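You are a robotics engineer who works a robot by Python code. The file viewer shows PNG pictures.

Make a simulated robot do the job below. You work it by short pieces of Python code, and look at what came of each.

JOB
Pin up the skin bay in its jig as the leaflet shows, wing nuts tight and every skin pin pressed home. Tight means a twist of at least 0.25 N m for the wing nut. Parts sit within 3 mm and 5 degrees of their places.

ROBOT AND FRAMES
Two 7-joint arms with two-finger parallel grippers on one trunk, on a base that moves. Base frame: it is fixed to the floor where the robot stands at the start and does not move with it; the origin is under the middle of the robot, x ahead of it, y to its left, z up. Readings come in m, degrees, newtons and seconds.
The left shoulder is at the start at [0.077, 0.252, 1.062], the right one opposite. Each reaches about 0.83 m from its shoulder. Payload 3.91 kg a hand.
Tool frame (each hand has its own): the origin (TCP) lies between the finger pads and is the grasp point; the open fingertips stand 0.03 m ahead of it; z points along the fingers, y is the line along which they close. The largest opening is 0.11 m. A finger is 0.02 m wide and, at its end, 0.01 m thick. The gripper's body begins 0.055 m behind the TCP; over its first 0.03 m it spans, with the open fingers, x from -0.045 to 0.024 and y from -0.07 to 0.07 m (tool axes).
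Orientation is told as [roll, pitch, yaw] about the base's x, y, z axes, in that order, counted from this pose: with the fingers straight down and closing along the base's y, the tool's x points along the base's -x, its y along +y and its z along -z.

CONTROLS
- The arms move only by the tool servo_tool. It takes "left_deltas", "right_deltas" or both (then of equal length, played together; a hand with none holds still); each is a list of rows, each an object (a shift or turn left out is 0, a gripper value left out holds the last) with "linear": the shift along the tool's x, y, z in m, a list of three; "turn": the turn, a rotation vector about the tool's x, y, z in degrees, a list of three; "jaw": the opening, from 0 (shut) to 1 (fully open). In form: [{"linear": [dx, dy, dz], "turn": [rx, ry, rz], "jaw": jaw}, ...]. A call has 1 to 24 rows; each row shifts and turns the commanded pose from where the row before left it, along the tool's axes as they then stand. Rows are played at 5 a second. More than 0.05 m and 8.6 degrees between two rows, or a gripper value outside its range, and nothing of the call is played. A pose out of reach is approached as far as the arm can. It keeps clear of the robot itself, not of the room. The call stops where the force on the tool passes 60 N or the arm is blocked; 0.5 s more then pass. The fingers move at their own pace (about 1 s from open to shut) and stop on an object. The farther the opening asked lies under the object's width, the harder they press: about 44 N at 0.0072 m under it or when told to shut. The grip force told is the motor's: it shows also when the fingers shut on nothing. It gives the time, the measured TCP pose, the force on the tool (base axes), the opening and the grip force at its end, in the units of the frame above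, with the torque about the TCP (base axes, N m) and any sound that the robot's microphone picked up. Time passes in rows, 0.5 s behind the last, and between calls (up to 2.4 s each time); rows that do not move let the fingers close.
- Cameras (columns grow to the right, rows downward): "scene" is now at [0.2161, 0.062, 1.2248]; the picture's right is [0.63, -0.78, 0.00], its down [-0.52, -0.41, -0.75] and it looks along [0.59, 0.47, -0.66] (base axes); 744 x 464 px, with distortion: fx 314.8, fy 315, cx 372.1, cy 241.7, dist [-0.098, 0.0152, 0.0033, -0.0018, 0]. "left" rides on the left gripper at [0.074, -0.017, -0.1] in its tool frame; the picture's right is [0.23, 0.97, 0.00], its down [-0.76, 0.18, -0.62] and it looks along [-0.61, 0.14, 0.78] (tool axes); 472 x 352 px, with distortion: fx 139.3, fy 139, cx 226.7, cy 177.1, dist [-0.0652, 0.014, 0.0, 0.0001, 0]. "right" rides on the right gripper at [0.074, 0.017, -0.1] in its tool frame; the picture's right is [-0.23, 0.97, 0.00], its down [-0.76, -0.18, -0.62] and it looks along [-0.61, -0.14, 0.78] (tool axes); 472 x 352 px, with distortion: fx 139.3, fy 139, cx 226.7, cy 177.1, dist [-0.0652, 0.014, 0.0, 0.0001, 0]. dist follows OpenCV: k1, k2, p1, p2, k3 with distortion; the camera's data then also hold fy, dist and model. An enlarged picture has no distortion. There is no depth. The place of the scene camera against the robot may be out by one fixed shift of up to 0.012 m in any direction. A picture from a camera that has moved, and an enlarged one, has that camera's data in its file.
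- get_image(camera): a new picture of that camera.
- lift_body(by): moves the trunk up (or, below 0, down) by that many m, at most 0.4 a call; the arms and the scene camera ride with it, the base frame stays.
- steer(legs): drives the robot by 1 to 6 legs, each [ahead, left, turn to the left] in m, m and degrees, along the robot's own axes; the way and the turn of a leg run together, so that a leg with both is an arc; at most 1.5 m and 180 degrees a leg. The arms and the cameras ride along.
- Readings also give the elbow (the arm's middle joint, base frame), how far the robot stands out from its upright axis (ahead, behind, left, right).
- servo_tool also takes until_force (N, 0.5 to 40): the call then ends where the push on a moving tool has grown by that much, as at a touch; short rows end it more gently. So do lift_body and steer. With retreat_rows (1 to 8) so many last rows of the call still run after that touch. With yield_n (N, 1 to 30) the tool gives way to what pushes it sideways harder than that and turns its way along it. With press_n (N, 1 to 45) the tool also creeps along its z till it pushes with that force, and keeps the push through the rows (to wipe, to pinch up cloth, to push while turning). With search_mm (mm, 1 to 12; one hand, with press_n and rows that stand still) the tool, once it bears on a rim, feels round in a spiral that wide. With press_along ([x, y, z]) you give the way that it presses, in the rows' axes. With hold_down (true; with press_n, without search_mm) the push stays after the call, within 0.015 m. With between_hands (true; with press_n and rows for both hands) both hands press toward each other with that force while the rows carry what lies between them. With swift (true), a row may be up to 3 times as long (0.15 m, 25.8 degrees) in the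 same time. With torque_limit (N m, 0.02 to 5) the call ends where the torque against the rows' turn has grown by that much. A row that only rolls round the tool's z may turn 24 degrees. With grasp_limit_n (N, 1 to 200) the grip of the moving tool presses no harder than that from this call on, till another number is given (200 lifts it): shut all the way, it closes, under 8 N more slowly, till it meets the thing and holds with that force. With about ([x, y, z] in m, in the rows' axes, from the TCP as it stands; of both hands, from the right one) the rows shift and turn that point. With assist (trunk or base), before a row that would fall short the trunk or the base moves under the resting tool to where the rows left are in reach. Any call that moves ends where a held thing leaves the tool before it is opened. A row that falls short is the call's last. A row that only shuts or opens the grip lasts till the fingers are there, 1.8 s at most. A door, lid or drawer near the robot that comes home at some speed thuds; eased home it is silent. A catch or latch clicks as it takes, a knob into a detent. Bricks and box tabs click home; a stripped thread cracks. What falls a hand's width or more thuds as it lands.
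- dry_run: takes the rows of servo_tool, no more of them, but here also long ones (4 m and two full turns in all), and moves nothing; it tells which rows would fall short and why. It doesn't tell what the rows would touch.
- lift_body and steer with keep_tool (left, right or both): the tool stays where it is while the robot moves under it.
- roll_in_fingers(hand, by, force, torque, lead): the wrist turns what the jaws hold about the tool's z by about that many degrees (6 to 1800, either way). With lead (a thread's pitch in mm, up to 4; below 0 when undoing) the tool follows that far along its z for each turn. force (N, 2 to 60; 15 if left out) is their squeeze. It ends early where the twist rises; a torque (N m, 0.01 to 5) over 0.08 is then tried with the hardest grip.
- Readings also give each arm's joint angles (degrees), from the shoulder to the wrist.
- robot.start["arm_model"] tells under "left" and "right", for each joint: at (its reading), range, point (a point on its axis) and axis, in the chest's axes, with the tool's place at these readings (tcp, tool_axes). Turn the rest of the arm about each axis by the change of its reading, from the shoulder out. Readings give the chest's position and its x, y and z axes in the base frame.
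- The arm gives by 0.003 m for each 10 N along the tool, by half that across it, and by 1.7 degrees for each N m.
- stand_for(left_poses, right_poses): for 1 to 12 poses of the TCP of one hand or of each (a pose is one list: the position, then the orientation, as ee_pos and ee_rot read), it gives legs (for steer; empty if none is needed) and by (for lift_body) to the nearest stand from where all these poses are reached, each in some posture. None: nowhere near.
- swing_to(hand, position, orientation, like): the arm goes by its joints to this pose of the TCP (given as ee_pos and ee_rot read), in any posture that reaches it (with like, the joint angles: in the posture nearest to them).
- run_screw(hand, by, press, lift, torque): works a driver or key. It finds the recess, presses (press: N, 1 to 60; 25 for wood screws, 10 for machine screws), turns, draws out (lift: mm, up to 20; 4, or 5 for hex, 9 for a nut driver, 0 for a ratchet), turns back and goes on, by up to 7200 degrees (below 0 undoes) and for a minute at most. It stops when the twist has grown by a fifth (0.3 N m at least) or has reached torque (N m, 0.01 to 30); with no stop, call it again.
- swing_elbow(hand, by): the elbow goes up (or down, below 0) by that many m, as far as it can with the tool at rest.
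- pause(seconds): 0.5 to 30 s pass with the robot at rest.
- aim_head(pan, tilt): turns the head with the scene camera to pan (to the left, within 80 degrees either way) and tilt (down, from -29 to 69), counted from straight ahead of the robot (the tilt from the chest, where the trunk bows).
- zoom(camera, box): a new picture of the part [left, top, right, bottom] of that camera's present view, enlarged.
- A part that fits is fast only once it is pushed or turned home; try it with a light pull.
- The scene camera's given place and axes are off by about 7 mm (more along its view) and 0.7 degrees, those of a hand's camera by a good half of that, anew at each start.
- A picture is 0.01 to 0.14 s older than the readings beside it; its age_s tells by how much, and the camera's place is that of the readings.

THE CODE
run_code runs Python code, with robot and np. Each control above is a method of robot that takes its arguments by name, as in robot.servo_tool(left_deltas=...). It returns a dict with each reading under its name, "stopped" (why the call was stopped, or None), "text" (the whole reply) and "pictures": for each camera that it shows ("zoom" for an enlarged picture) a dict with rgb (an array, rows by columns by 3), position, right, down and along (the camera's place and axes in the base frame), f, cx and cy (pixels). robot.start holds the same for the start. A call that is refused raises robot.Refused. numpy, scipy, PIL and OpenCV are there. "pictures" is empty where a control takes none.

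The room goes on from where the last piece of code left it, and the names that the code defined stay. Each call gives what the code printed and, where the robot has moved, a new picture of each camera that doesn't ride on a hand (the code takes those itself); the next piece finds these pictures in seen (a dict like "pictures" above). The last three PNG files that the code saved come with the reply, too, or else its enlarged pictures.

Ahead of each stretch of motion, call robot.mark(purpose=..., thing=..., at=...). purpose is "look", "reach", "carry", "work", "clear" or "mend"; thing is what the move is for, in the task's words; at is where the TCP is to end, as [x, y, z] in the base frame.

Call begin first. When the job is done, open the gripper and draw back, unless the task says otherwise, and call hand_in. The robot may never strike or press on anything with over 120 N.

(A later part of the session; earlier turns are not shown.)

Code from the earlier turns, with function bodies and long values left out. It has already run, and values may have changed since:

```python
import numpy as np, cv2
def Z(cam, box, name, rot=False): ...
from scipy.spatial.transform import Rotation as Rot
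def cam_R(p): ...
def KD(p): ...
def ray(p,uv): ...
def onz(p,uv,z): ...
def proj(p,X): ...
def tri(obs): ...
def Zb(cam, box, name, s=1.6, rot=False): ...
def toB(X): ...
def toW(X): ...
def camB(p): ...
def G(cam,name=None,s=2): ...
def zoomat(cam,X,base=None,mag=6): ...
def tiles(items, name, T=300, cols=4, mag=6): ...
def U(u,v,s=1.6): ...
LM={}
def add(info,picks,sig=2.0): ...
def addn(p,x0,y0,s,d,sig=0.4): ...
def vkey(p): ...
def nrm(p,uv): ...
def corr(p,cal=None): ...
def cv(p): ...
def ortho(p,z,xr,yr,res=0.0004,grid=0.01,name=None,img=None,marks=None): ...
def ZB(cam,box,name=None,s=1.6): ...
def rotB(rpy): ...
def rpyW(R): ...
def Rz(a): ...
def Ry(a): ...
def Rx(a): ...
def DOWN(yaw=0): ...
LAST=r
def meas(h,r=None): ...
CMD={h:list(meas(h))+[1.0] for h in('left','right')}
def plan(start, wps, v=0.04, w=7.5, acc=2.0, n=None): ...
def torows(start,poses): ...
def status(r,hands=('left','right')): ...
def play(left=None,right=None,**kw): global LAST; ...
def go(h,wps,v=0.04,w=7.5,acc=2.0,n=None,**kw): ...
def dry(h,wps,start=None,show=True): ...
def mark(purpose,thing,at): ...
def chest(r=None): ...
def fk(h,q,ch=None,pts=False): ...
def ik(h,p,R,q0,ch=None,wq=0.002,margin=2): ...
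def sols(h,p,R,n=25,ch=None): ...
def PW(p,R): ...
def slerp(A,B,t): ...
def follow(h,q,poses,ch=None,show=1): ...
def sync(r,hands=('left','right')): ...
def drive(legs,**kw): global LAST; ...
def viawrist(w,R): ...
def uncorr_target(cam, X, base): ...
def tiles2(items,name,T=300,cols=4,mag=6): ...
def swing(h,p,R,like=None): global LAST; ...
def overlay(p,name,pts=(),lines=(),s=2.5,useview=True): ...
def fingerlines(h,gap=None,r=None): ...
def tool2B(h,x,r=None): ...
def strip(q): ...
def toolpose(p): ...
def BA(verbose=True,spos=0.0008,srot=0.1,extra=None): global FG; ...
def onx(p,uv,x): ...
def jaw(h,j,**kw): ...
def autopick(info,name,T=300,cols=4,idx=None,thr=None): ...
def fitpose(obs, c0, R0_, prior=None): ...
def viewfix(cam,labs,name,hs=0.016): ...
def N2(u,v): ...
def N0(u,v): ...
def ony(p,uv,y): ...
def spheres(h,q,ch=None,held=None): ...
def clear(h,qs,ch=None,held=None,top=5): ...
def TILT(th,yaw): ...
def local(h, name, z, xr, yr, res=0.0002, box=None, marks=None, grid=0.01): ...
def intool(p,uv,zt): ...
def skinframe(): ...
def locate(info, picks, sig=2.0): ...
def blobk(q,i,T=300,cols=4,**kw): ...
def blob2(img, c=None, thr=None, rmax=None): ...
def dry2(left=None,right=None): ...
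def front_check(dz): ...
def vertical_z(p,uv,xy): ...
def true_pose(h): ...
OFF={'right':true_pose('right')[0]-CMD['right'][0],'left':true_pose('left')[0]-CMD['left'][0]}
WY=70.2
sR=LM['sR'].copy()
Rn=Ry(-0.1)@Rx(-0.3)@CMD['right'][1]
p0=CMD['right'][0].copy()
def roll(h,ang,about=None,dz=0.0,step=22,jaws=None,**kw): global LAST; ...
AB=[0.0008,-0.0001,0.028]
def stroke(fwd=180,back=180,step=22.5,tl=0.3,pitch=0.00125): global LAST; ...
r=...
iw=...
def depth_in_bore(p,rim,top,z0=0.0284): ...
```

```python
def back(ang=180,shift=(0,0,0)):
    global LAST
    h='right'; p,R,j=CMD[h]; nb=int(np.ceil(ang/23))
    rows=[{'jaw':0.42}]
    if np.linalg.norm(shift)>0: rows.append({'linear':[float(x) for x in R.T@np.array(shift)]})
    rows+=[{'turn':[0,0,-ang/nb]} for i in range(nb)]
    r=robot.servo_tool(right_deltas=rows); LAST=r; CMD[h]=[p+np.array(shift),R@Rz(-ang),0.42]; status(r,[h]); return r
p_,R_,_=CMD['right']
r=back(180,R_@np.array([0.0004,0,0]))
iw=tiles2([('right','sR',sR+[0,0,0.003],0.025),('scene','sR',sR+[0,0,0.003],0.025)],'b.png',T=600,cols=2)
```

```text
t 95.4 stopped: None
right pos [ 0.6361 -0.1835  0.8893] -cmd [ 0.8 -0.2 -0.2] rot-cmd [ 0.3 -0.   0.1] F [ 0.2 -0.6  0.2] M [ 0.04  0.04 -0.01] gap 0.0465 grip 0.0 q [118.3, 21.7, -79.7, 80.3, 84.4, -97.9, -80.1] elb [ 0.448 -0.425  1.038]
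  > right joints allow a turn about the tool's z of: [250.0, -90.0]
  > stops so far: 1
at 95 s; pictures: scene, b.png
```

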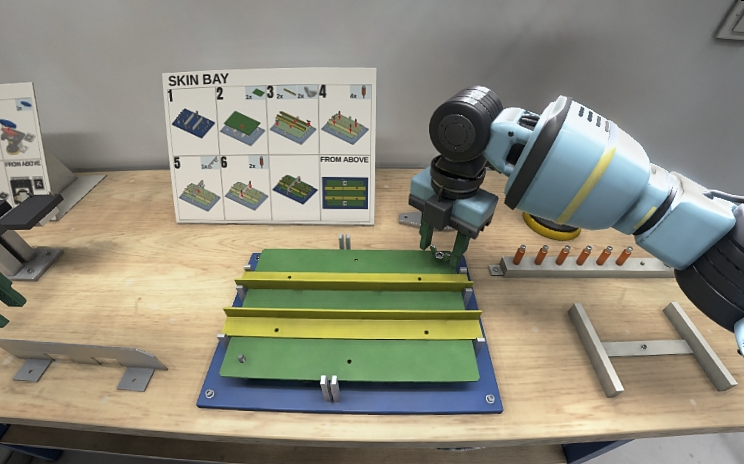

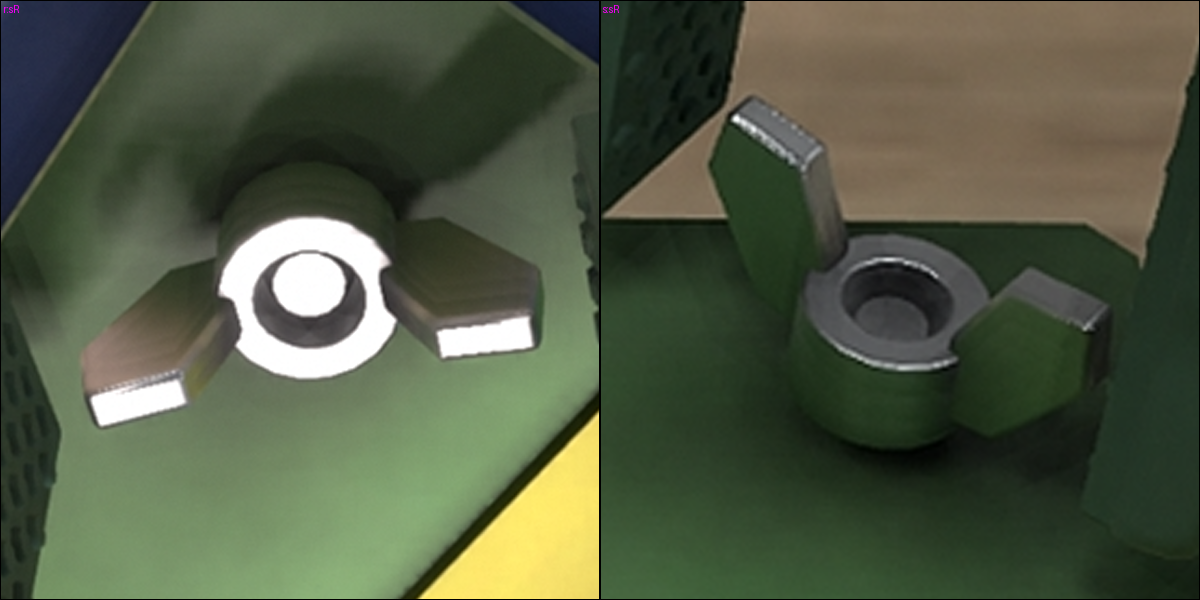

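```python
a=intool(iw[0],(309,299),0.0287); print(a*1000)
R_=CMD['right'][1]; sh=R_@np.array([a[0],a[1],0]); sh*=0.8
r=play(right=[(CMD['right'][0]+sh,R_,0.37)]); r=jaw('right',0.0)
AB=[0,0,0.028]
def stroke(fwd=180,back=180,step=22.5,tl=0.3,pitch=0.0015):
    global LAST
    h='right'; nb=int(np.ceil(back/23)); nf=int(np.ceil(fwd/step))
    rows=([{'jaw':0.42}]+[{'turn':[0,0,-back/nb]} for i in range(nb)]+[{'linear':[0,0,0]},{'jaw':0.0}] if back else [])+[{'turn':[0,0,fwd/nf],'linear':[0,0,pitch*fwd/360/nf]} for i in range(nf)]
    r=robot.servo_tool(right_deltas=rows,about=[float(x) for x in AB],torque_limit=tl); LAST=r
    p,R,j=CMD[h]; a=np.array(AB); R2=R@Rz(fwd-back)
    CMD[h]=[p+R@a-R2@a+R[:,2]*pitch*fwd/360,R2,0.0]
    if r['stopped']: CMD[h][1]=meas(h)[1]
    status(r,[h]); return r
r=stroke(180,0)
if not r['stopped']: r=stroke(180,step=15)
iw=tiles2([('right','sR',sR+[0,0,0.002],0.025),('scene','sR',sR+[0,0,0.002],0.025),('scene','JkB',None,0.025)],'b.png',T=600,cols=2)
```

```text
[-1.8553  0.3983 28.7   ]
t 96.1 stopped: None
right pos [ 0.6348 -0.1826  0.8888] -cmd [ 0.9 -0.1 -0.6] rot-cmd [0.2 0.  0.1] F [0.4 0.1 0.2] M [0. 0. 0.] gap 0.0401 grip 0.0 q [118.5, 21.8, -80.8, 80.6, 85.0, -97.1, -79.7] elb [ 0.453 -0.427  1.042]
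  > right joints allow a turn about the tool's z of: [250.0, -90.0]
  > stops so far: 1
t 96.7 stopped: None
right pos [ 0.6336 -0.1828  0.8888] -cmd [-0.3 -0.3 -0.6] rot-cmd [0.2 0.  0.1] F [-0.1 -0.1  0.2] M [-0.03  0.01 -0.02] gap 0.0364 grip 43.8 q [118.6, 21.8, -80.7, 80.6, 85.0, -97.2, -79.7] elb [ 0.448 -0.427  1.044]
  > right joints allow a turn about the tool's z of: [250.0, -90.0]
  > stops so far: 1
t 98.8 stopped: None
right pos [ 0.6365 -0.1831  0.8882] -cmd [ 2.7 -0.6 -0.5] rot-cmd [-0.2 -0.3 -0.6] F [ 4.1 -2.2  2.3] M [-0.02 -0.02  0.02] gap 0.0364 grip 44.4 q [114.9, 21.1, -74.9, 80.6, 80.3, -101.1, 100.3] elb [ 0.448 -0.423  1.024]
  > right joints allow a turn about the tool's z of: [70.0, -270.0]
  > stops so far: 1
t 104.9 stopped: None
right pos [ 0.6349 -0.1836  0.8861] -cmd [ 1.  -1.1 -1.8] rot-cmd [ 0.  -0.1 -0.1] F [2.2 0.4 1.9] M [ 0.09 -0.04  0.06] gap 0.0362 grip 44.2 q [117.0, 21.6, -78.3, 80.5, 83.1, -98.7, 100.1] elb [ 0.448 -0.426  1.036]
  > right joints allow a turn about the tool's z of: [70.0, -270.0]
  > stops so far: 1
at 105 s; pictures: scene, b.png
```

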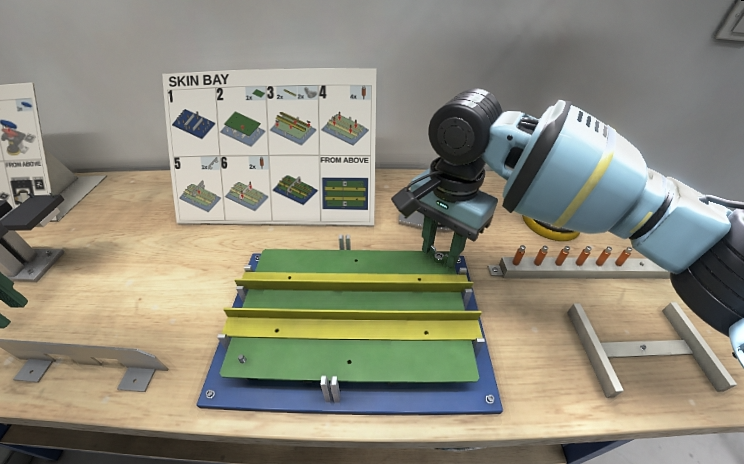

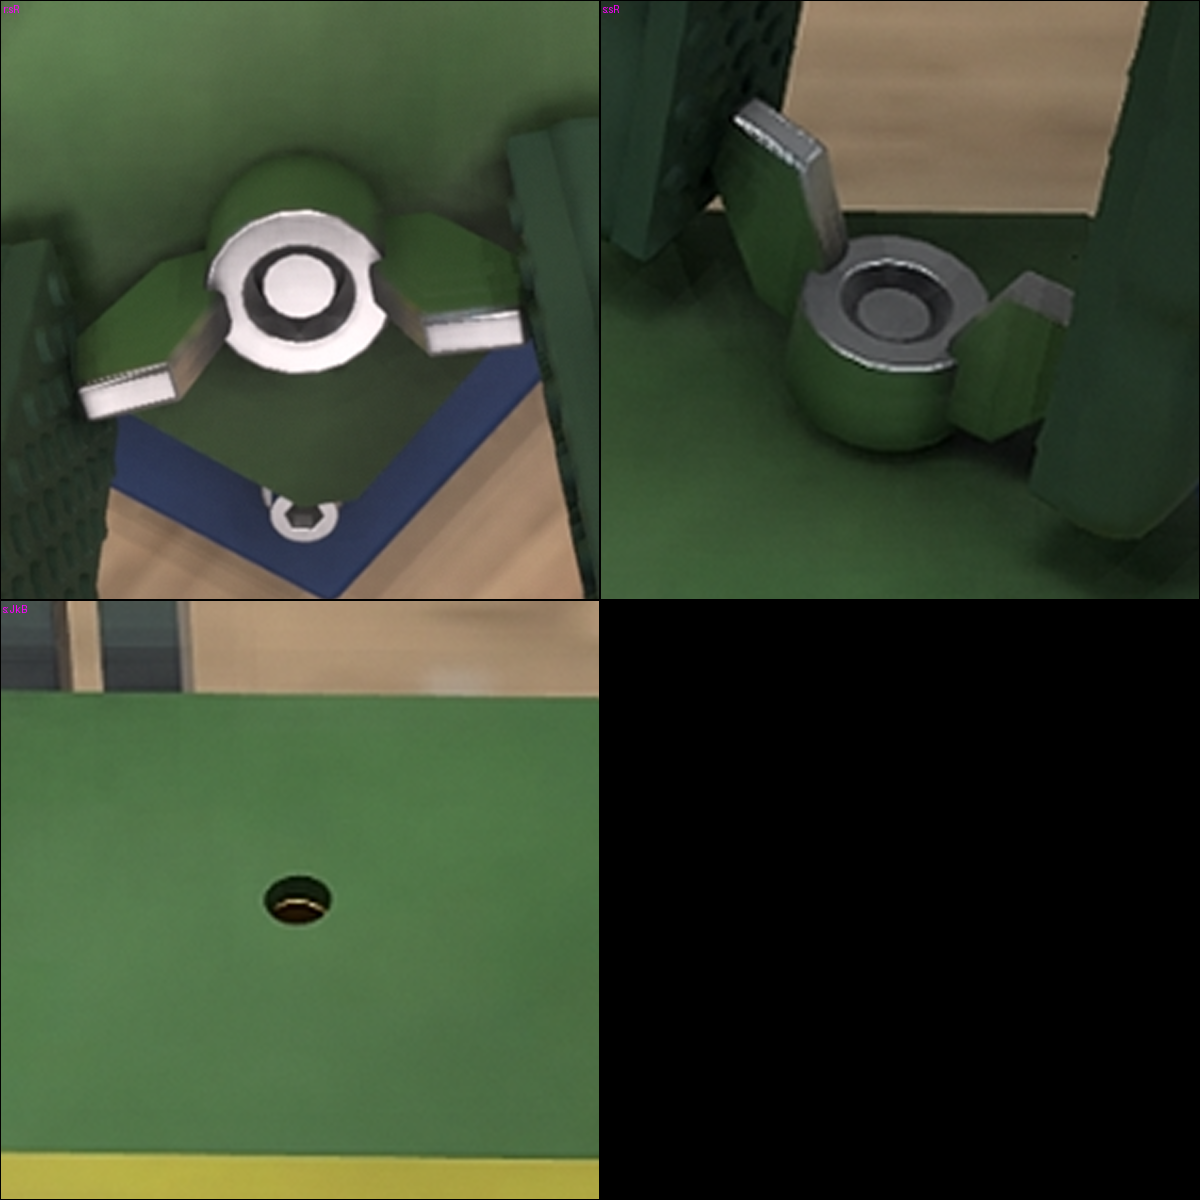

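```python
CMD['right'][0]=CMD['right'][0]; 
r=stroke(165,step=13,pitch=0.00125)
iw=tiles2([('right','sR',sR+[0,0,0.001],0.025),('scene','sR',sR+[0,0,0.001],0.025)],'b.png',T=600,cols=2)
```

```text
t 110.6 stopped: None
right pos [ 0.6353 -0.1848  0.886 ] -cmd [ 1.4 -2.3 -1.4] rot-cmd [ 0.2 -0.2 -0.2] F [ 2.6 -1.8  1.3] M [0.01 0.03 0.04] gap 0.0362 grip 43.9 q [116.7, 21.6, -78.7, 80.5, 82.9, -98.2, 85.2] elb [ 0.45  -0.425  1.035]
  > right joints allow a turn about the tool's z of: [90.0, -250.0]
  > stops so far: 1
at 111 s; pictures: scene, b.png
```

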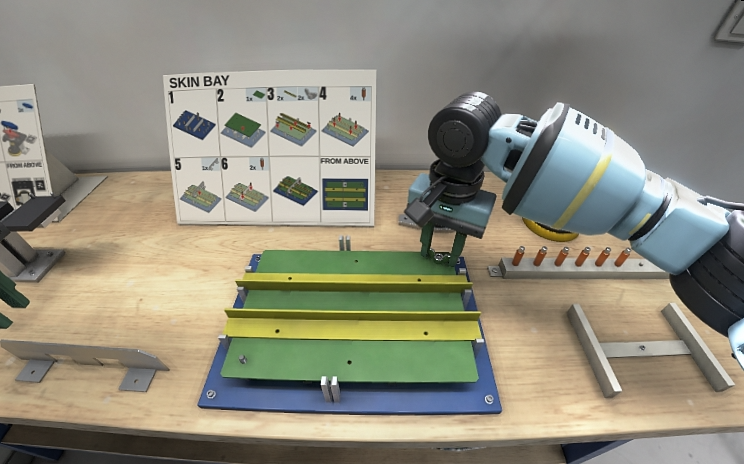

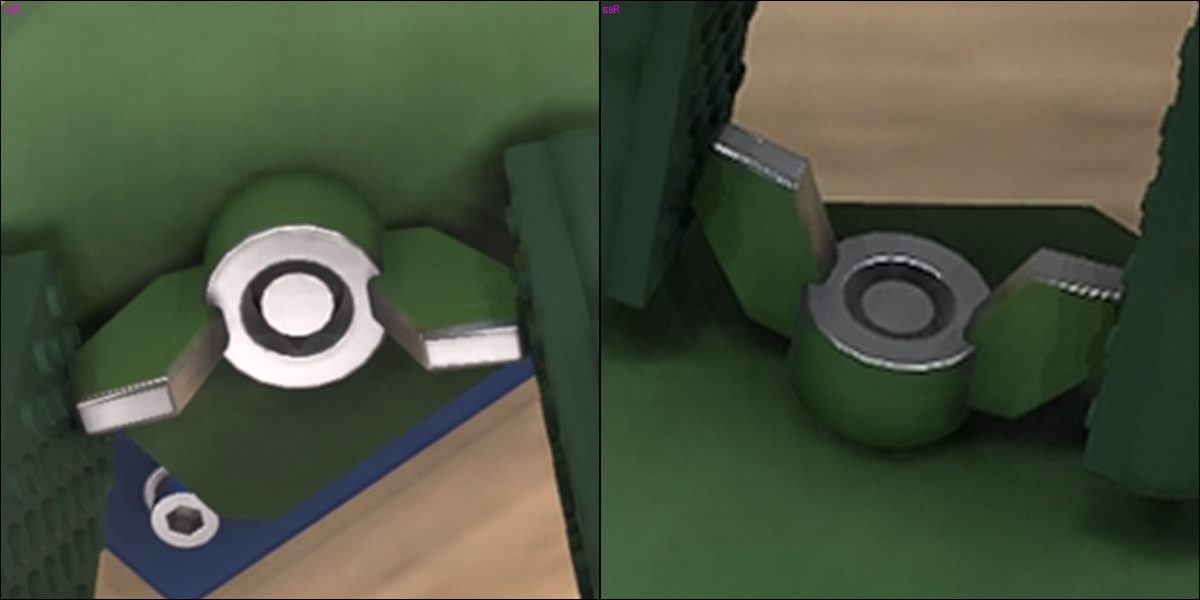

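```python
def regrip():
    global LAST
    rows=[{'jaw':0.42}]+[{'turn':[0,0,-22.5]} for i in range(8)]+[{'linear':[0,0,0]},{'jaw':0.0}]
    r=robot.servo_tool(right_deltas=rows); LAST=r; p,R,j=CMD['right']; CMD['right']=[p,R@Rz(-180),0.0]; status(r,['right']); return r
r=regrip()
r=stroke(168,0,step=7,tl=0.33,pitch=0.001)
iw=tiles2([('right','sR',sR+[0,0,0.001],0.025),('scene','sR',sR+[0,0,0.001],0.025)],'b.png',T=600,cols=2)
```

```text
t 114.1 stopped: None
right pos [ 0.6349 -0.1832  0.8862] -cmd [ 1.  -0.6 -1.2] rot-cmd [ 0.2  0.1 -0.1] F [-0.2  0.2  0.3] M [-0.    0.01 -0.01] gap 0.0362 grip 44.4 q [119.8, 22.0, -83.0, 80.5, 86.5, -95.7, -94.6] elb [ 0.453 -0.427  1.048]
  > right joints allow a turn about the tool's z of: [270.0, -70.0]
  > stops so far: 1
t 119.3 stopped: None
right pos [ 0.6353 -0.1833  0.8857] -cmd [ 1.4 -0.8 -1.2] rot-cmd [ 0.1  0.2 -0.2] F [-1.3 -2.5  0. ] M [0.04 0.03 0.03] gap 0.0362 grip 43.8 q [116.6, 21.5, -78.2, 80.2, 83.0, -98.7, 73.2] elb [ 0.449 -0.426  1.033]
  > right joints allow a turn about the tool's z of: [100.0, -240.0]
  > stops so far: 1
at 119 s; pictures: scene, b.png
```

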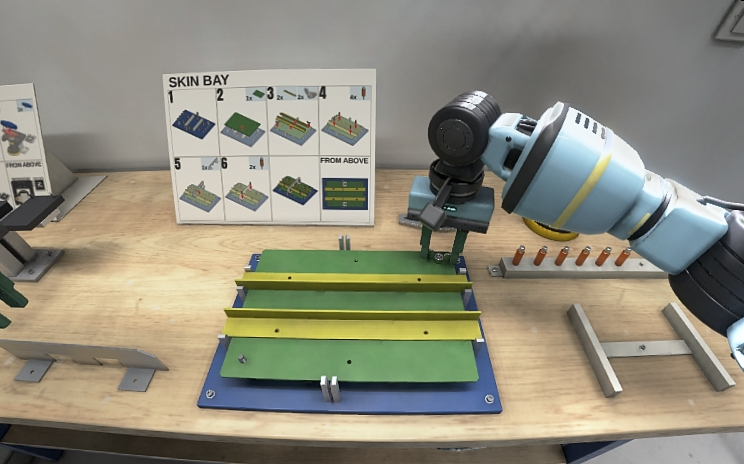

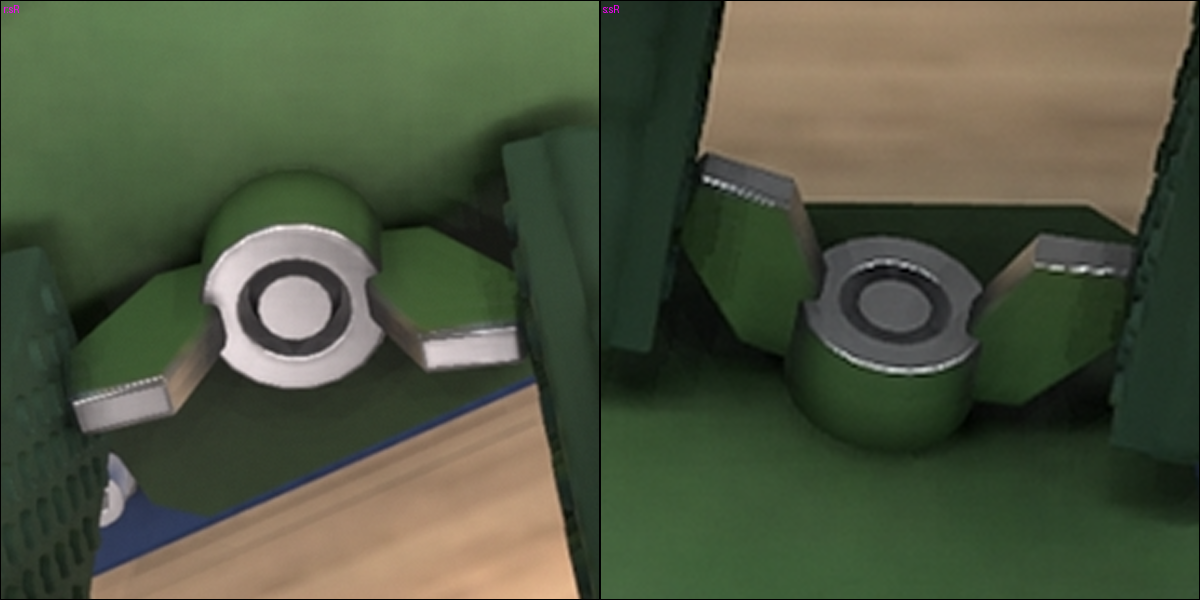

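```python
r=regrip()
r=stroke(192,0,step=8,tl=0.33,pitch=0.0005)
iw=tiles2([('right','sR',sR+[0,0,0.001],0.025),('scene','sR',sR+[0,0,0.001],0.025)],'b.png',T=600,cols=2)
```

```text
t 122.3 stopped: None
right pos [ 0.635  -0.1835  0.8869] -cmd [ 1.1 -1.  -0. ] rot-cmd [ 0.  -0.1  0. ] F [-0.1 -0.6  0.2] M [-0.08  0.03 -0.01] gap 0.0362 grip 44.2 q [120.4, 22.0, -83.6, 80.7, 86.8, -95.4, -106.4] elb [ 0.45  -0.43   1.048]
  > right joints allow a turn about the tool's z of: [280.0, -60.0]
  > stops so far: 1
t 129.0 stopped: stopped in row 23 (right hand): the torque grew by the amount asked; the commanded pose is now the measured one
right pos [ 0.6353 -0.1834  0.8867] -cmd [ 1.4 -0.8  0.1] rot-cmd [0. 0. 0.] F [0.5 0.4 0.2] M [ 0.01 -0.01 -0.22] gap 0.0362 grip 43.8 q [117.2, 21.6, -79.3, 80.4, 83.5, -97.9, 68.8] elb [ 0.445 -0.423  1.04 ]
  > right joints allow a turn about the tool's z of: [100.0, -240.0]
  > stops so far: 1
  > stopped in row 23 (right hand): the torque grew by the amount asked; the commanded pose is now the measured one
at 129 s; pictures: scene, b.png
```

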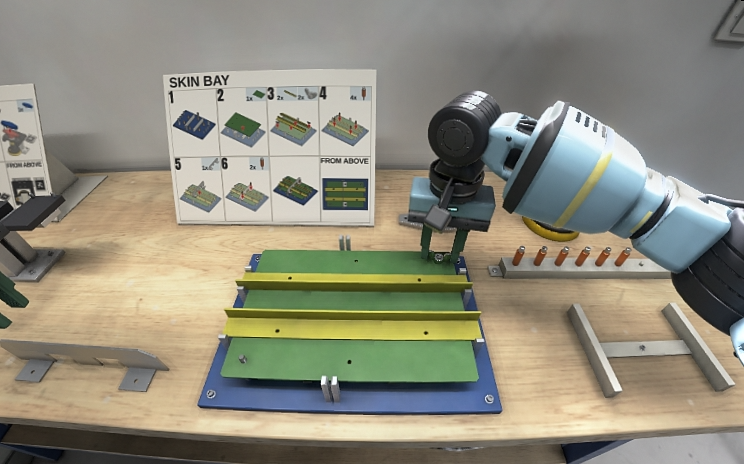

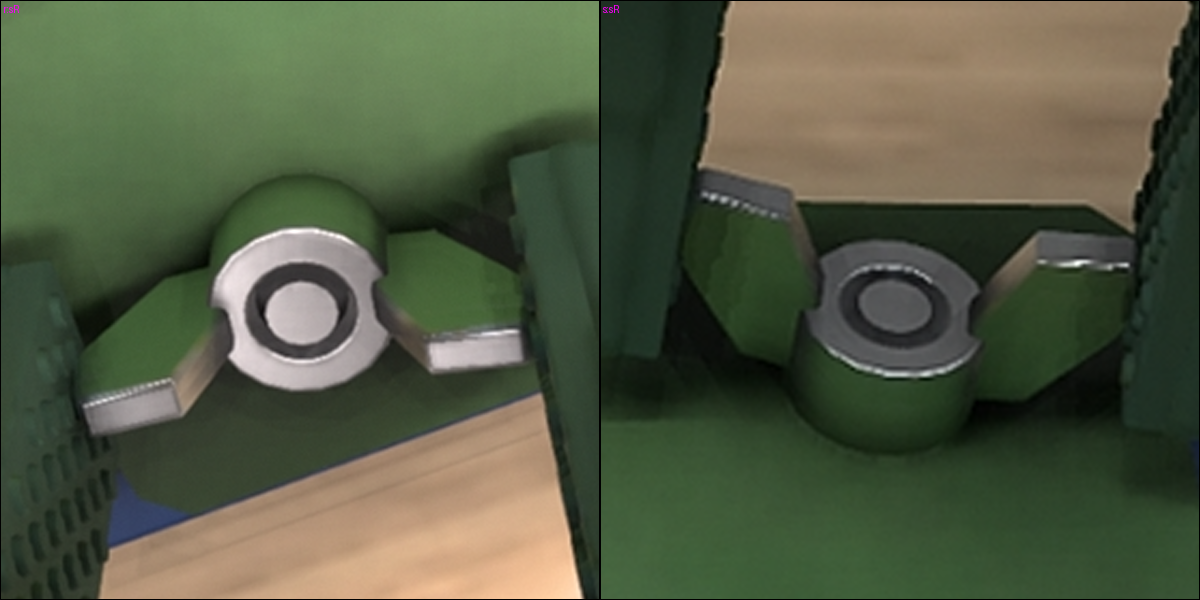

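```python
def nip(deg,n=3):
    global LAST
    r=robot.servo_tool(right_deltas=[{'turn':[0,0,deg/n]} for i in range(n)]+[{'linear':[0,0,0]}]*2); LAST=r
    CMD['right'][1]=CMD['right'][1]@Rz(deg); status(r,['right']); return r
r=nip(2.0)
if r['right_moment'][2]<0.36: r=nip(2.0)
```

```text
t 130.1 stopped: None
right pos [ 0.6351 -0.1834  0.8867] -cmd [ 1.2 -0.8  0.1] rot-cmd [ 0.  -0.2  0.8] F [3.8 0.  0.1] M [ 0.04 -0.01  0.23] gap 0.0362 grip 43.8 q [117.2, 21.7, -79.2, 80.7, 83.4, -97.9, 70.0] elb [ 0.448 -0.428  1.037]
  > right joints allow a turn about the tool's z of: [100.0, -240.0]
  > stops so far: 1
t 131.2 stopped: None
right pos [ 0.6353 -0.1834  0.8867] -cmd [ 1.4 -0.8  0.1] rot-cmd [-0.  0.  1.] F [ 0.1 -2.6  0.3] M [ 0.04 -0.08  0.23] gap 0.0362 grip 44.1 q [117.1, 21.5, -79.1, 80.3, 83.4, -98.1, 71.7] elb [ 0.449 -0.426  1.037]
  > right joints allow a turn about the tool's z of: [100.0, -240.0]
  > stops so far: 1
at 131 s; pictures: scene
```

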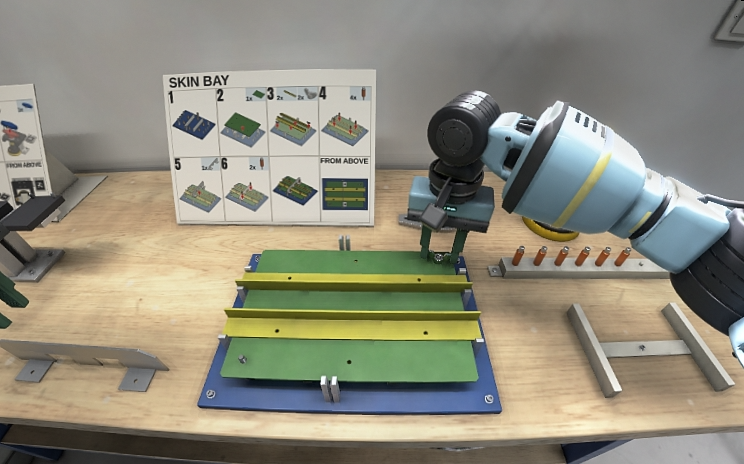

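```python
for k in range(3):
    r=nip(14.0,4)
    if r['right_moment'][2]>0.36 or r['stopped']: break
iw=tiles2([('right','sR',sR+[0,0,0.001],0.025),('scene','sR',sR+[0,0,0.001],0.025)],'b.png',T=600,cols=2)
```

```text
t 132.5 stopped: None
right pos [ 0.6353 -0.1834  0.8867] -cmd [ 1.4 -0.8  0.1] rot-cmd [0.  0.  1.4] F [ 0.9 -2.4  0.3] M [0.03 0.   0.29] gap 0.0362 grip 44.0 q [116.5, 21.4, -78.1, 80.3, 82.7, -98.8, 85.4] elb [ 0.45  -0.424  1.033]
  > right joints allow a turn about the tool's z of: [80.0, -250.0]
  > stops so far: 1
t 133.8 stopped: None
right pos [ 0.6352 -0.1835  0.8867] -cmd [ 1.3 -0.9  0.1] rot-cmd [-0.1 -0.1  1.4] F [-0.3 -2.3  0.9] M [-0.01 -0.02  0.32] gap 0.0362 grip 44.0 q [116.6, 21.4, -78.4, 80.3, 82.7, -98.6, 99.4] elb [ 0.451 -0.422  1.035]
  > right joints allow a turn about the tool's z of: [70.0, -270.0]
  > stops so far: 1
t 135.1 stopped: None
right pos [ 0.6348 -0.1831  0.8867] -cmd [ 1.  -0.6  0.1] rot-cmd [0.  0.1 1. ] F [-1.5 -1.2 -0.5] M [0.04 0.08 0.35] gap 0.0362 grip 43.5 q [115.8, 21.3, -77.3, 80.2, 82.1, -99.3, 113.6] elb [ 0.449 -0.425  1.033]
  > right joints allow a turn about the tool's z of: [60.0, -280.0]
  > stops so far: 1
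at 135 s; pictures: scene, b.png
```

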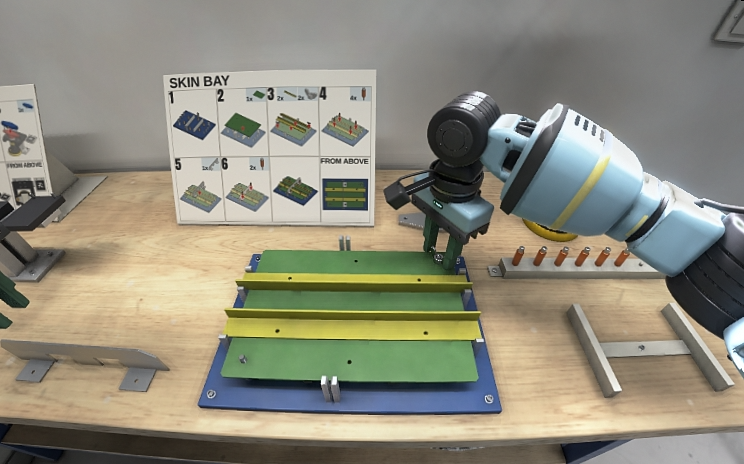

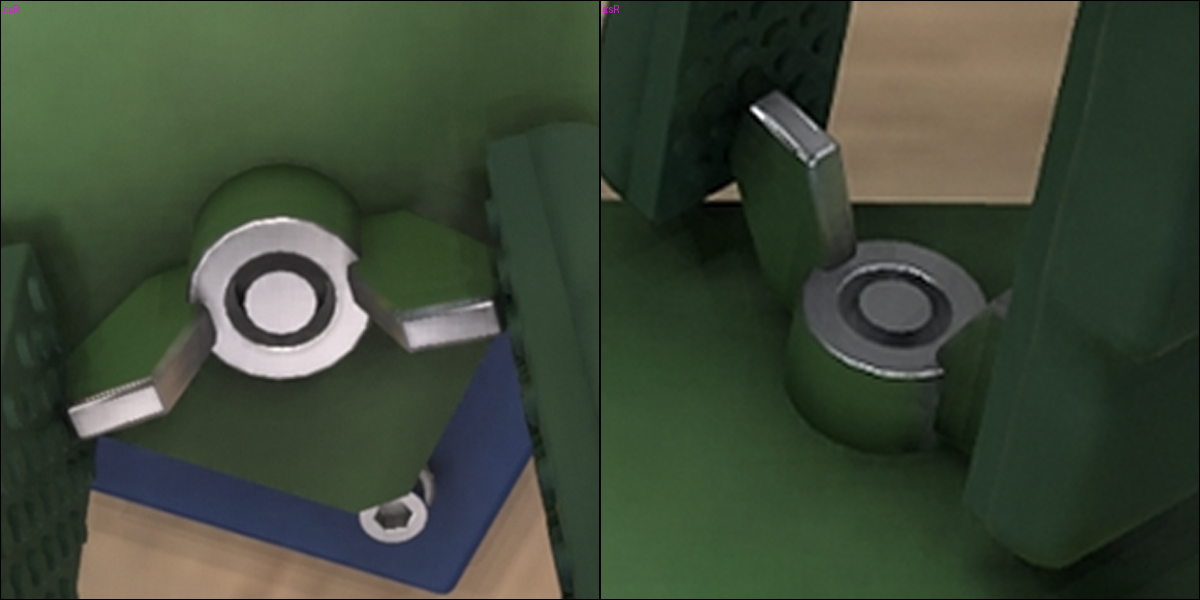

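```python
r=nip(14.0,4)
st=(CMD['right'][0]+[0.001,-0.0006,0],CMD['right'][1],0.43)
gW=np.array([0.6532,-0.6335,0.861])
hv=gW+[0,0,0.03]
psR=plan(st,[(st[0]+[0,0,0.035],),([0.635,-0.33,0.95],DOWN(-15)),([0.65,-0.58,0.93],DOWN(62)),(hv,DOWN(WY))],v=0.04,w=8.3,acc=1.5)
qs=follow('right',np.array(LAST['right_joint angles']),psR+plan(psR[-1],[(gW,)]),show=5); clear('right',qs); print(len(psR))
```

```text
t 136.4 stopped: None
right pos [ 0.6351 -0.1837  0.8866] -cmd [ 1.2 -1.1 -0. ] rot-cmd [0.2 0.2 0.9] F [-2.8 -1.   0.3] M [-0.    0.04  0.22] gap 0.0351 grip 43.7 q [115.1, 21.3, -76.2, 80.3, 81.4, -99.8, 127.3] elb [ 0.448 -0.426  1.026]
  > right joints allow a turn about the tool's z of: [40.0, -300.0]
  > stops so far: 1
0 [ 0.635 -0.183  0.899] [ 116.   21.  -76.   80.   82. -101.  129.] e 0.0 elb [ 0.45 -0.42  1.04] wr [ 0.63 -0.18  1.09]
5 [ 0.635 -0.258  0.946] [ 120.   30.  -73.   84.   86. -105.   89.] e 0.0 elb [ 0.43 -0.48  1.06] wr [ 0.63 -0.26  1.14]
10 [ 0.636 -0.383  0.949] [ 120.   45.  -73.   84.   87. -105.   36.] e 0.0 elb [ 0.39 -0.55  1.06] wr [ 0.64 -0.38  1.14]
15 [ 0.645 -0.511  0.94 ] [ 120.   53.  -74.   73.   85. -103.  -23.] e 0.0 elb [ 0.35 -0.58  1.06] wr [ 0.65 -0.51  1.13]
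20 [ 0.653 -0.634  0.891] [118.  54. -77.  50.  82. -96. -74.] e 0.0 elb [ 0.35 -0.58  1.05] wr [ 0.65 -0.63  1.08]
23 [ 0.653 -0.634  0.861] [115.  54. -77.  50.  82. -93. -74.] e 0.0 elb [ 0.35 -0.58  1.04] wr [ 0.65 -0.63  1.05]
clearance [(('white', 'body'), 35, 0), (('white', 'finger'), 62, 0), (('polplate', 'body'), 63, 23), (('polring', 'body'), 72, 15), (('white', 'ring'), 72, 0)]
21
at 136 s; pictures: scene
```

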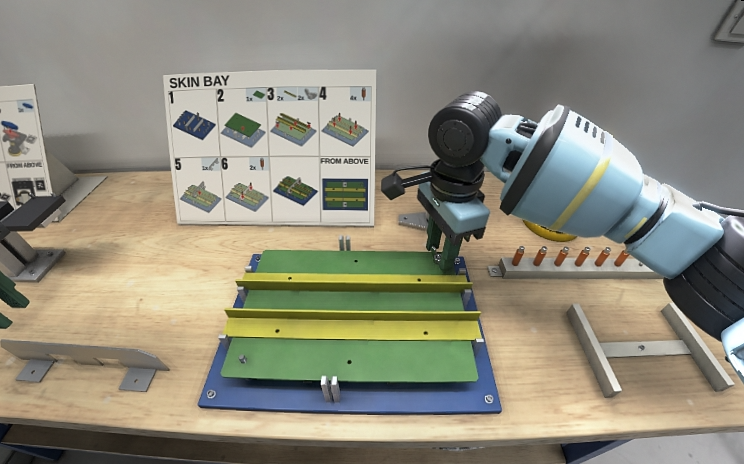

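```python
iw=tiles2([('right','sR',sR+[0,0,0.001],0.025),('scene','sR',sR+[0,0,0.001],0.025)],'b.png',T=600,cols=2)
```

```text
at 136 s; pictures: b.png
```

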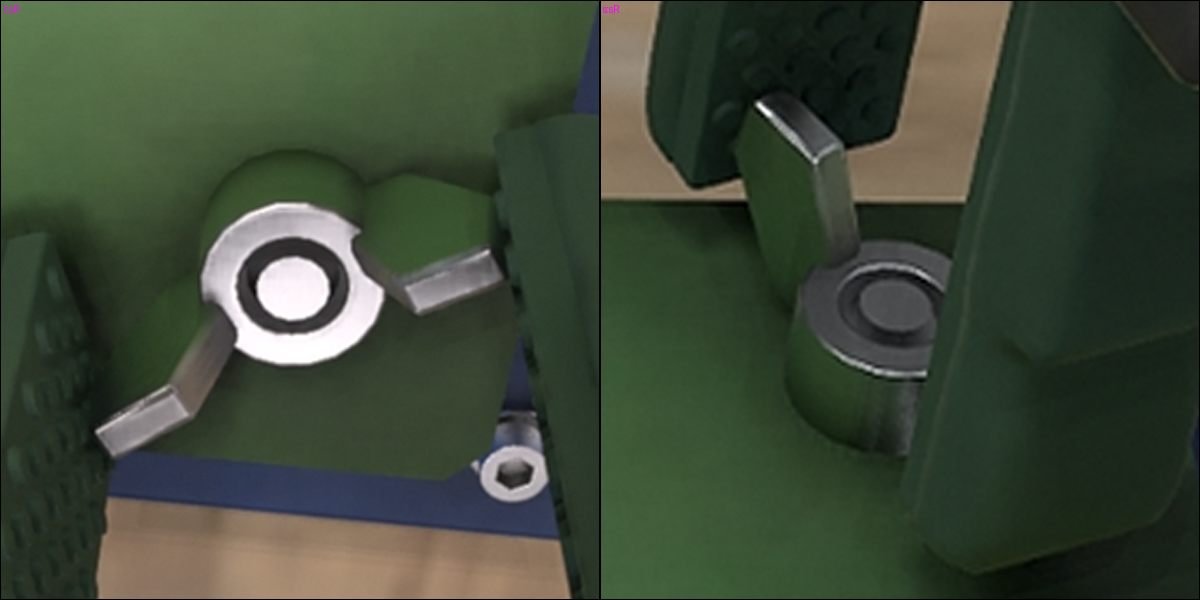

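```python
mark("clear","wing nut",st[0]+[0,0,0.035])
r=jaw('right',0.43)
mark("reach","second wing nut",gW)
if dry2(right=psR):
    r=play(right=psR)
    if r['stopped']: sync(r,['right'])
iw=tiles2([('right','w2',None,0.025),('right','n6',None,0.025),('scene','sR',sR+[0,0,0.001],0.025)],'a.png',T=600,cols=2)
```

```text
t 137.0 stopped: None
right pos [ 0.6356 -0.1833  0.887 ] -cmd [ 1.7 -0.7  0.4] rot-cmd [0.3 0.1 0.4] F [ 0.5 -0.5  0.5] M [-0.04 -0.03  0.  ] gap 0.0472 grip 0.0 q [115.9, 21.4, -77.4, 80.2, 82.3, -99.0, 128.0] elb [ 0.45  -0.421  1.032]
  > right joints allow a turn about the tool's z of: [40.0, -300.0]
  > stops so far: 1
21 every row is in reach
t 141.7 stopped: None
right pos [ 0.6598 -0.6337  0.8902] -cmd [ 6.6 -0.2 -0.8] rot-cmd [0.4 0.2 0.4] F [-0.1  0.4  0.1] M [-0.01 -0.02 -0.01] gap 0.0472 grip 0.0 q [118.8, 51.4, -76.8, 45.8, 81.4, -96.1, -76.8] elb [ 0.36  -0.572  1.053]
  > right joints allow a turn about the tool's z of: [250.0, -90.0]
  > stops so far: 1
at 142 s; pictures: scene, a.png
```

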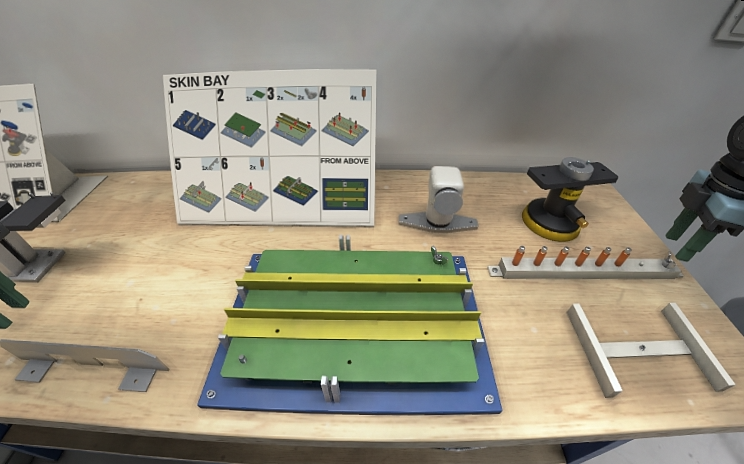

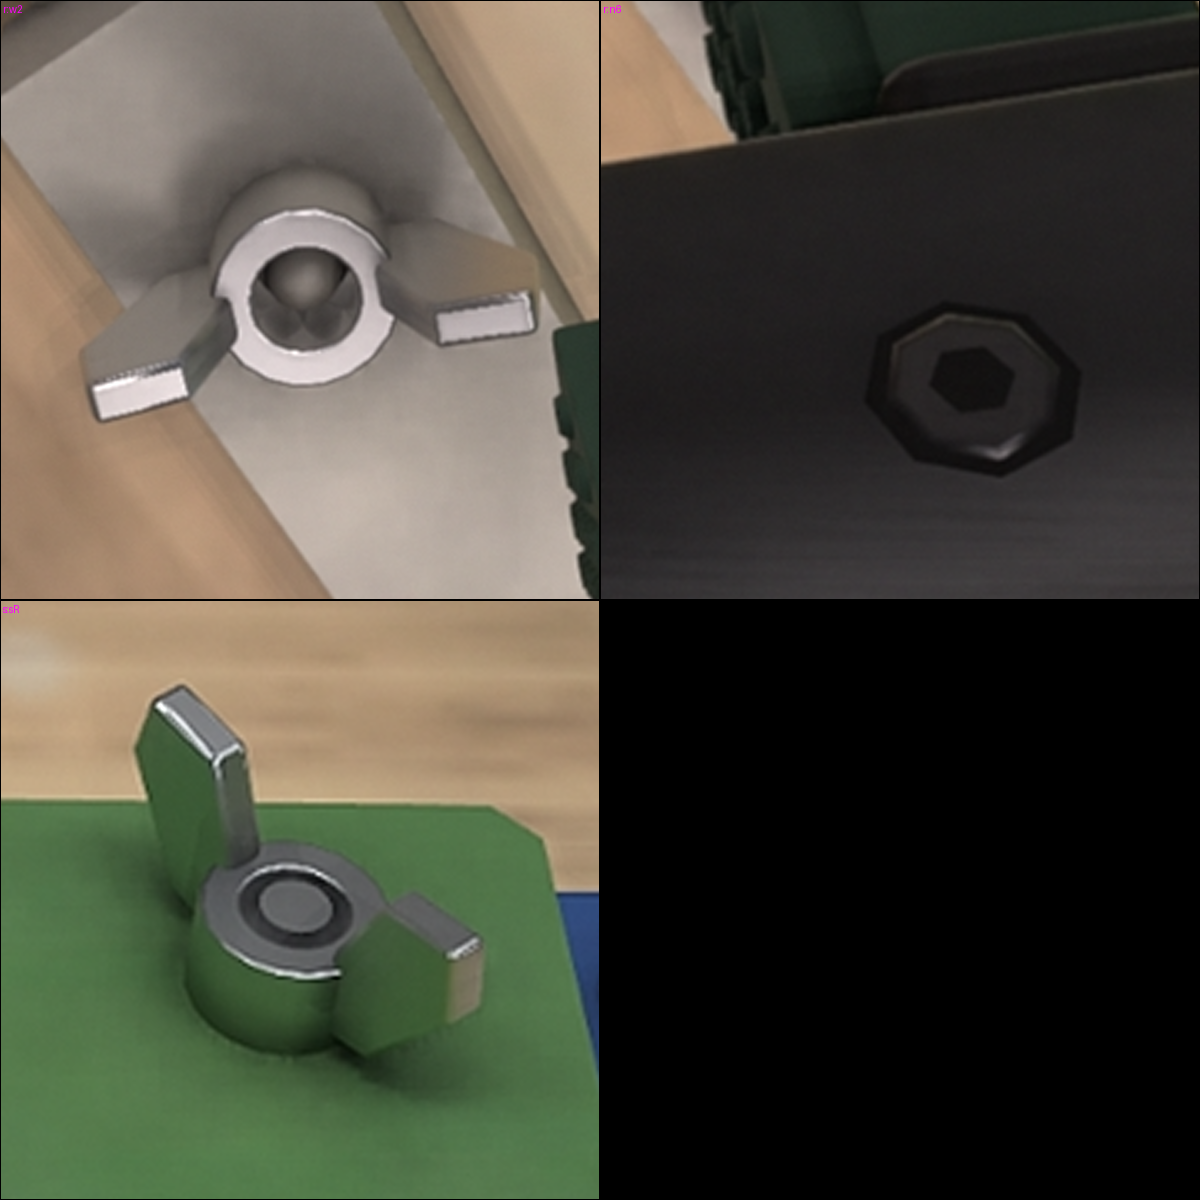

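```python
locate(iw,{0:(306,298)},sig=3)
tp,tR_=true_pose('right'); print(tp,Rot.from_matrix(tR_@CMD['right'][1].T).as_rotvec(degrees=True))
CMD['right'][0]=tp.copy(); CMD['right'][1]=Rot.from_rotvec([0.25,0.12,0.55],degrees=True).as_matrix()@CMD['right'][1]; OFF['right']=np.zeros(3)
gW=np.array([LM['w2'][0],LM['w2'][1],0.8605])
r=go('right',[(gW+[0,0,0.016],DOWN(WY)),(gW,)],v=0.008)
iw=tiles2([('right','w2',None,0.03)],'a.png',T=600,cols=2)
```

```text
view right [-0.4  0.1  0. ] [-0.01 -0.02 -0.  ] res [-0.1  0. ]
[ 0.6603 -0.6339  0.8904] [0.3179 0.2125 0.4087]
t 143.1 stopped: None
right pos [ 0.652  -0.6339  0.8602] -cmd [-1.3 -0.2 -0.3] rot-cmd [-0.1 -0.2 -0. ] F [-0.2  0.1  0.2] M [-0.01 -0.01 -0.03] gap 0.0472 grip 0.0 q [114.5, 54.3, -76.1, 51.1, 81.6, -92.8, -73.8] elb [ 0.348 -0.582  1.036]
  > right joints allow a turn about the tool's z of: [240.0, -90.0]
  > stops so far: 1
at 143 s; pictures: scene, a.png
```

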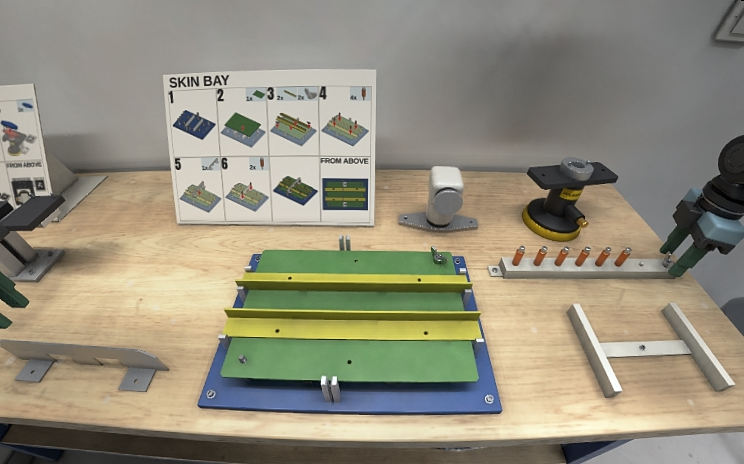

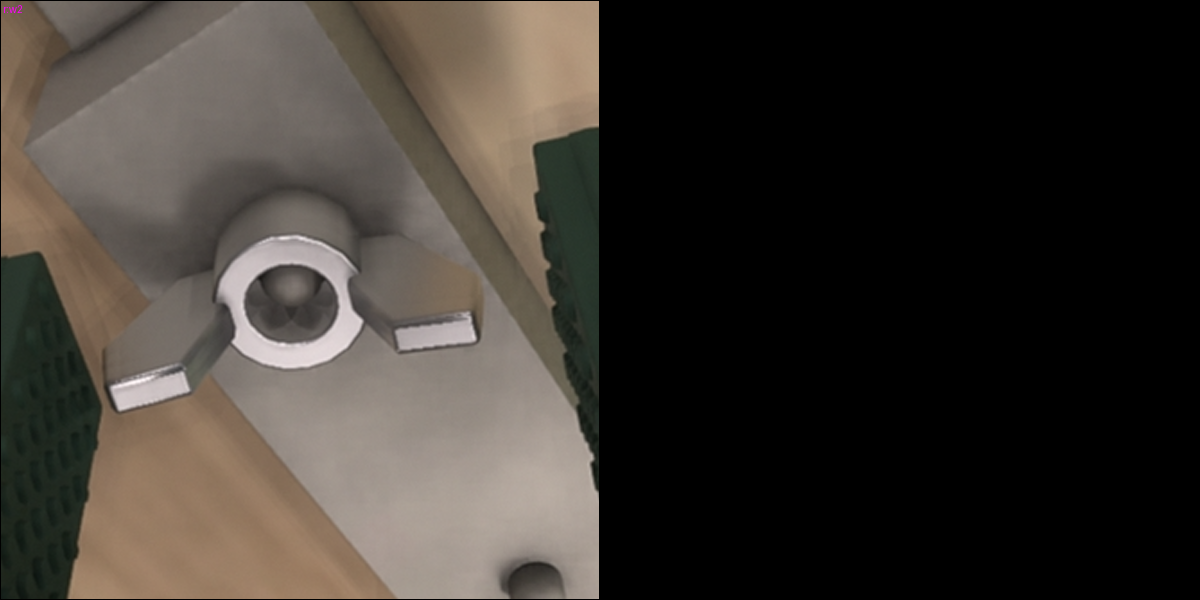

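```python
a=intool(iw[0],(291,304),0.028); print(a*1000)
R_=CMD['right'][1]; p0=CMD['right'][0]+R_@np.array([0.7*a[0],0.8*a[1],0])
r=play(right=[(p0,R_,0.38)]); r=jaw('right',0.0)
sL=LM['sL'].copy()
for Y0 in (240,250):
    hov=sL+[0,0,0.018+0.0385]
    psR=plan(CMD['right'],[(p0+[0,0,0.025],),(p0+[-0.012,0.03,0.07],DOWN(88)),([0.56,-0.30,0.955],DOWN(160)),(hov+[0.01,-0.06,0.025],DOWN(Y0-12)),(hov,DOWN(Y0))],v=0.045,w=8.4,acc=1.5)
    qs=follow('right',np.array(LAST['right_joint angles']),psR,show=6); clear('right',qs); print(len(psR))
r_=dry('right',[(p0+[0,0,0.07],),([0.56,-0.30,0.955],DOWN(160)),(hov,DOWN(Y0)),(sL+[0,0,0.03],),(None,DOWN(Y0-100)),(None,DOWN(Y0-200)),(None,DOWN(Y0-270))])
```

```text
[-1.8897 -1.7005 28.    ]
t 143.8 stopped: None
right pos [ 0.6538 -0.6332  0.8599] -cmd [-1.2 -0.3 -0.6] rot-cmd [-0.1 -0.2 -0. ] F [-0.8 -0.1  0.7] M [0.01 0.02 0.02] gap 0.0421 grip 0.0 q [114.7, 53.8, -76.1, 50.2, 81.5, -92.9, -74.2] elb [ 0.35  -0.582  1.035]
  > right joints allow a turn about the tool's z of: [240.0, -90.0]
  > stops so far: 1
t 144.6 stopped: None
right pos [ 0.6538 -0.6332  0.8599] -cmd [-1.2 -0.3 -0.6] rot-cmd [-0.1 -0.2 -0. ] F [0.8 0.1 0.9] M [ 0.04 -0.02  0.04] gap 0.0367 grip 43.6 q [114.7, 53.8, -76.1, 50.2, 81.5, -92.9, -74.2] elb [ 0.35  -0.582  1.035]
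  > right joints allow a turn about the tool's z of: [240.0, -90.0]
  > stops so far: 1
0 [ 0.655 -0.633  0.875] [116.  53. -76.  50.  81. -95. -74.] e 0.0 elb [ 0.35 -0.58  1.04] wr [ 0.65 -0.63  1.07]
6 [ 0.614 -0.506  0.946] [ 121.   58.  -74.   82.   87. -104.  -92.] e 0.0 elb [ 0.33 -0.6   1.06] wr [ 0.61 -0.51  1.14]
12 [ 0.553 -0.277  0.955] [ 121.   42.  -74.  105.   93. -105. -101.] e 0.0 elb [ 0.4  -0.53  1.06] wr [ 0.55 -0.28  1.14]
18 [ 0.485 -0.042  0.945] [ 123.    7.  -78.   98.   92. -102. -123.] e 0.0 elb [ 0.46 -0.34  1.07] wr [ 0.49 -0.04  1.14]
22 [0.46  0.087 0.914] [ 122.  -15.  -82.   78.   88.  -98. -147.] e 0.0 elb [ 0.44 -0.22  1.06] wr [0.46 0.09 1.1 ]
clearance [(('polplate', 'body'), 62, 0), (('polplate', 'ring'), 88, 0), (('polplate', 'finger'), 95, 3), (('polring', 'body'), 96, 4), (('polring', 'finger'), 121, 5)]
23
0 [ 0.655 -0.633  0.875] [116.  53. -76.  50.  81. -95. -74.] e 0.0 elb [ 0.35 -0.58  1.04] wr [ 0.65 -0.63  1.07]
6 [ 0.613 -0.502  0.947] [ 121.   58.  -74.   83.   87. -104.  -92.] e 0.0 elb [ 0.33 -0.6   1.06] wr [ 0.61 -0.5   1.14]
12 [ 0.553 -0.274  0.955] [ 121.   41.  -74.  105.   93. -105. -102.] e 0.0 elb [ 0.4  -0.53  1.06] wr [ 0.55 -0.27  1.14]
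18 [ 0.493 -0.072  0.948] [ 122.   12.  -77.  101.   93. -103. -126.] e 0.0 elb [ 0.46 -0.37  1.07] wr [ 0.49 -0.07  1.14]
23 [0.46  0.087 0.914] [ 122.  -15.  -82.   78.   88.  -98. -157.] e 0.0 elb [ 0.44 -0.22  1.06] wr [0.46 0.09 1.1 ]
clearance [(('polplate', 'body'), 62, 0), (('polplate', 'ring'), 88, 0), (('polplate', 'finger'), 95, 3), (('polring', 'body'), 96, 4), (('polring', 'finger'), 121, 5)]
24
every row is in reach
at 145 s; pictures: scene
```

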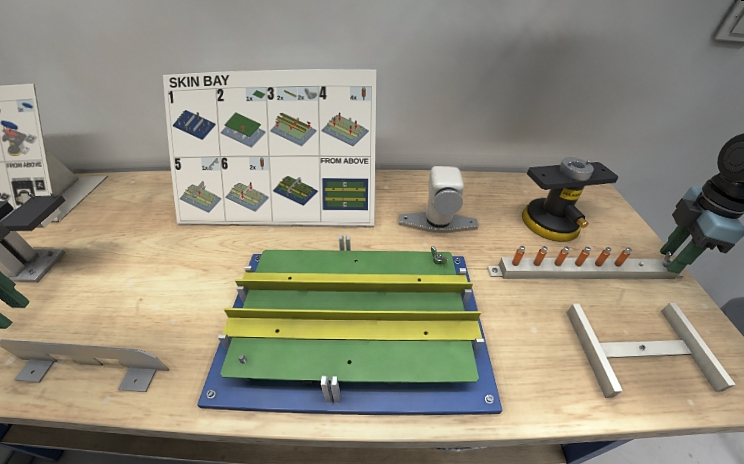

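```python
Y0=240
psR=plan(CMD['right'],[(p0+[0,0,0.025],),(p0+[-0.012,0.03,0.07],DOWN(88)),([0.56,-0.30,0.955],DOWN(160)),(hov+[0.01,-0.06,0.025],DOWN(Y0-12)),(hov,DOWN(Y0))],v=0.045,w=8.4,acc=1.5)
if dry2(right=psR):
    mark("carry","second wing nut",sL+[0,0,0.034]); r=play(right=psR)
    if r['stopped']: sync(r,['right'])
iw=tiles2([('right','sL',sL+[0,0,0.014],0.028),('scene','sL',sL+[0,0,0.014],0.028),('left','sL',sL+[0,0,0.014],0.028)],'b.png',T=600,cols=2)
it=tiles2([('right',n,None,0.012) for n in['gLF','gLB','cFL','JkF']]+[('scene',n,None,0.012) for n in['JkF','cFL','gRF','gLF']]+[('left',n,None,0.012) for n in['cFL','fR','fL','sL']],'a.png')
pk=autopick(it,'a.png',idx=[0,1,3,4,6,7,9,10]); print({k:np.round(v,1) for k,v in pk.items()})
```

```text
23 every row is in reach
t 149.7 stopped: None
right pos [0.4593 0.0882 0.9112] -cmd [-0.4  1.5 -3. ] rot-cmd [-0.1  0.   0.1] F [ 0.  -0.6  0.2] M [0.02 0.02 0.02] gap 0.0367 grip 43.8 q [122.8, -14.5, -83.0, 77.9, 88.9, -96.9, -147.6] elb [ 0.444 -0.218  1.064]
  > right joints allow a turn about the tool's z of: [320.0, -20.0]
  > stops so far: 1
{0: array([154.1, 152.4]), 1: array([456.8, 149.7]), 4: array([146.4, 449.9]), 6: array([747.9, 449.2]), 7: array([1044.6,  449.1]), 10: array([756.9, 768.5])}
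at 150 s; pictures: scene, b.png, a.png
```

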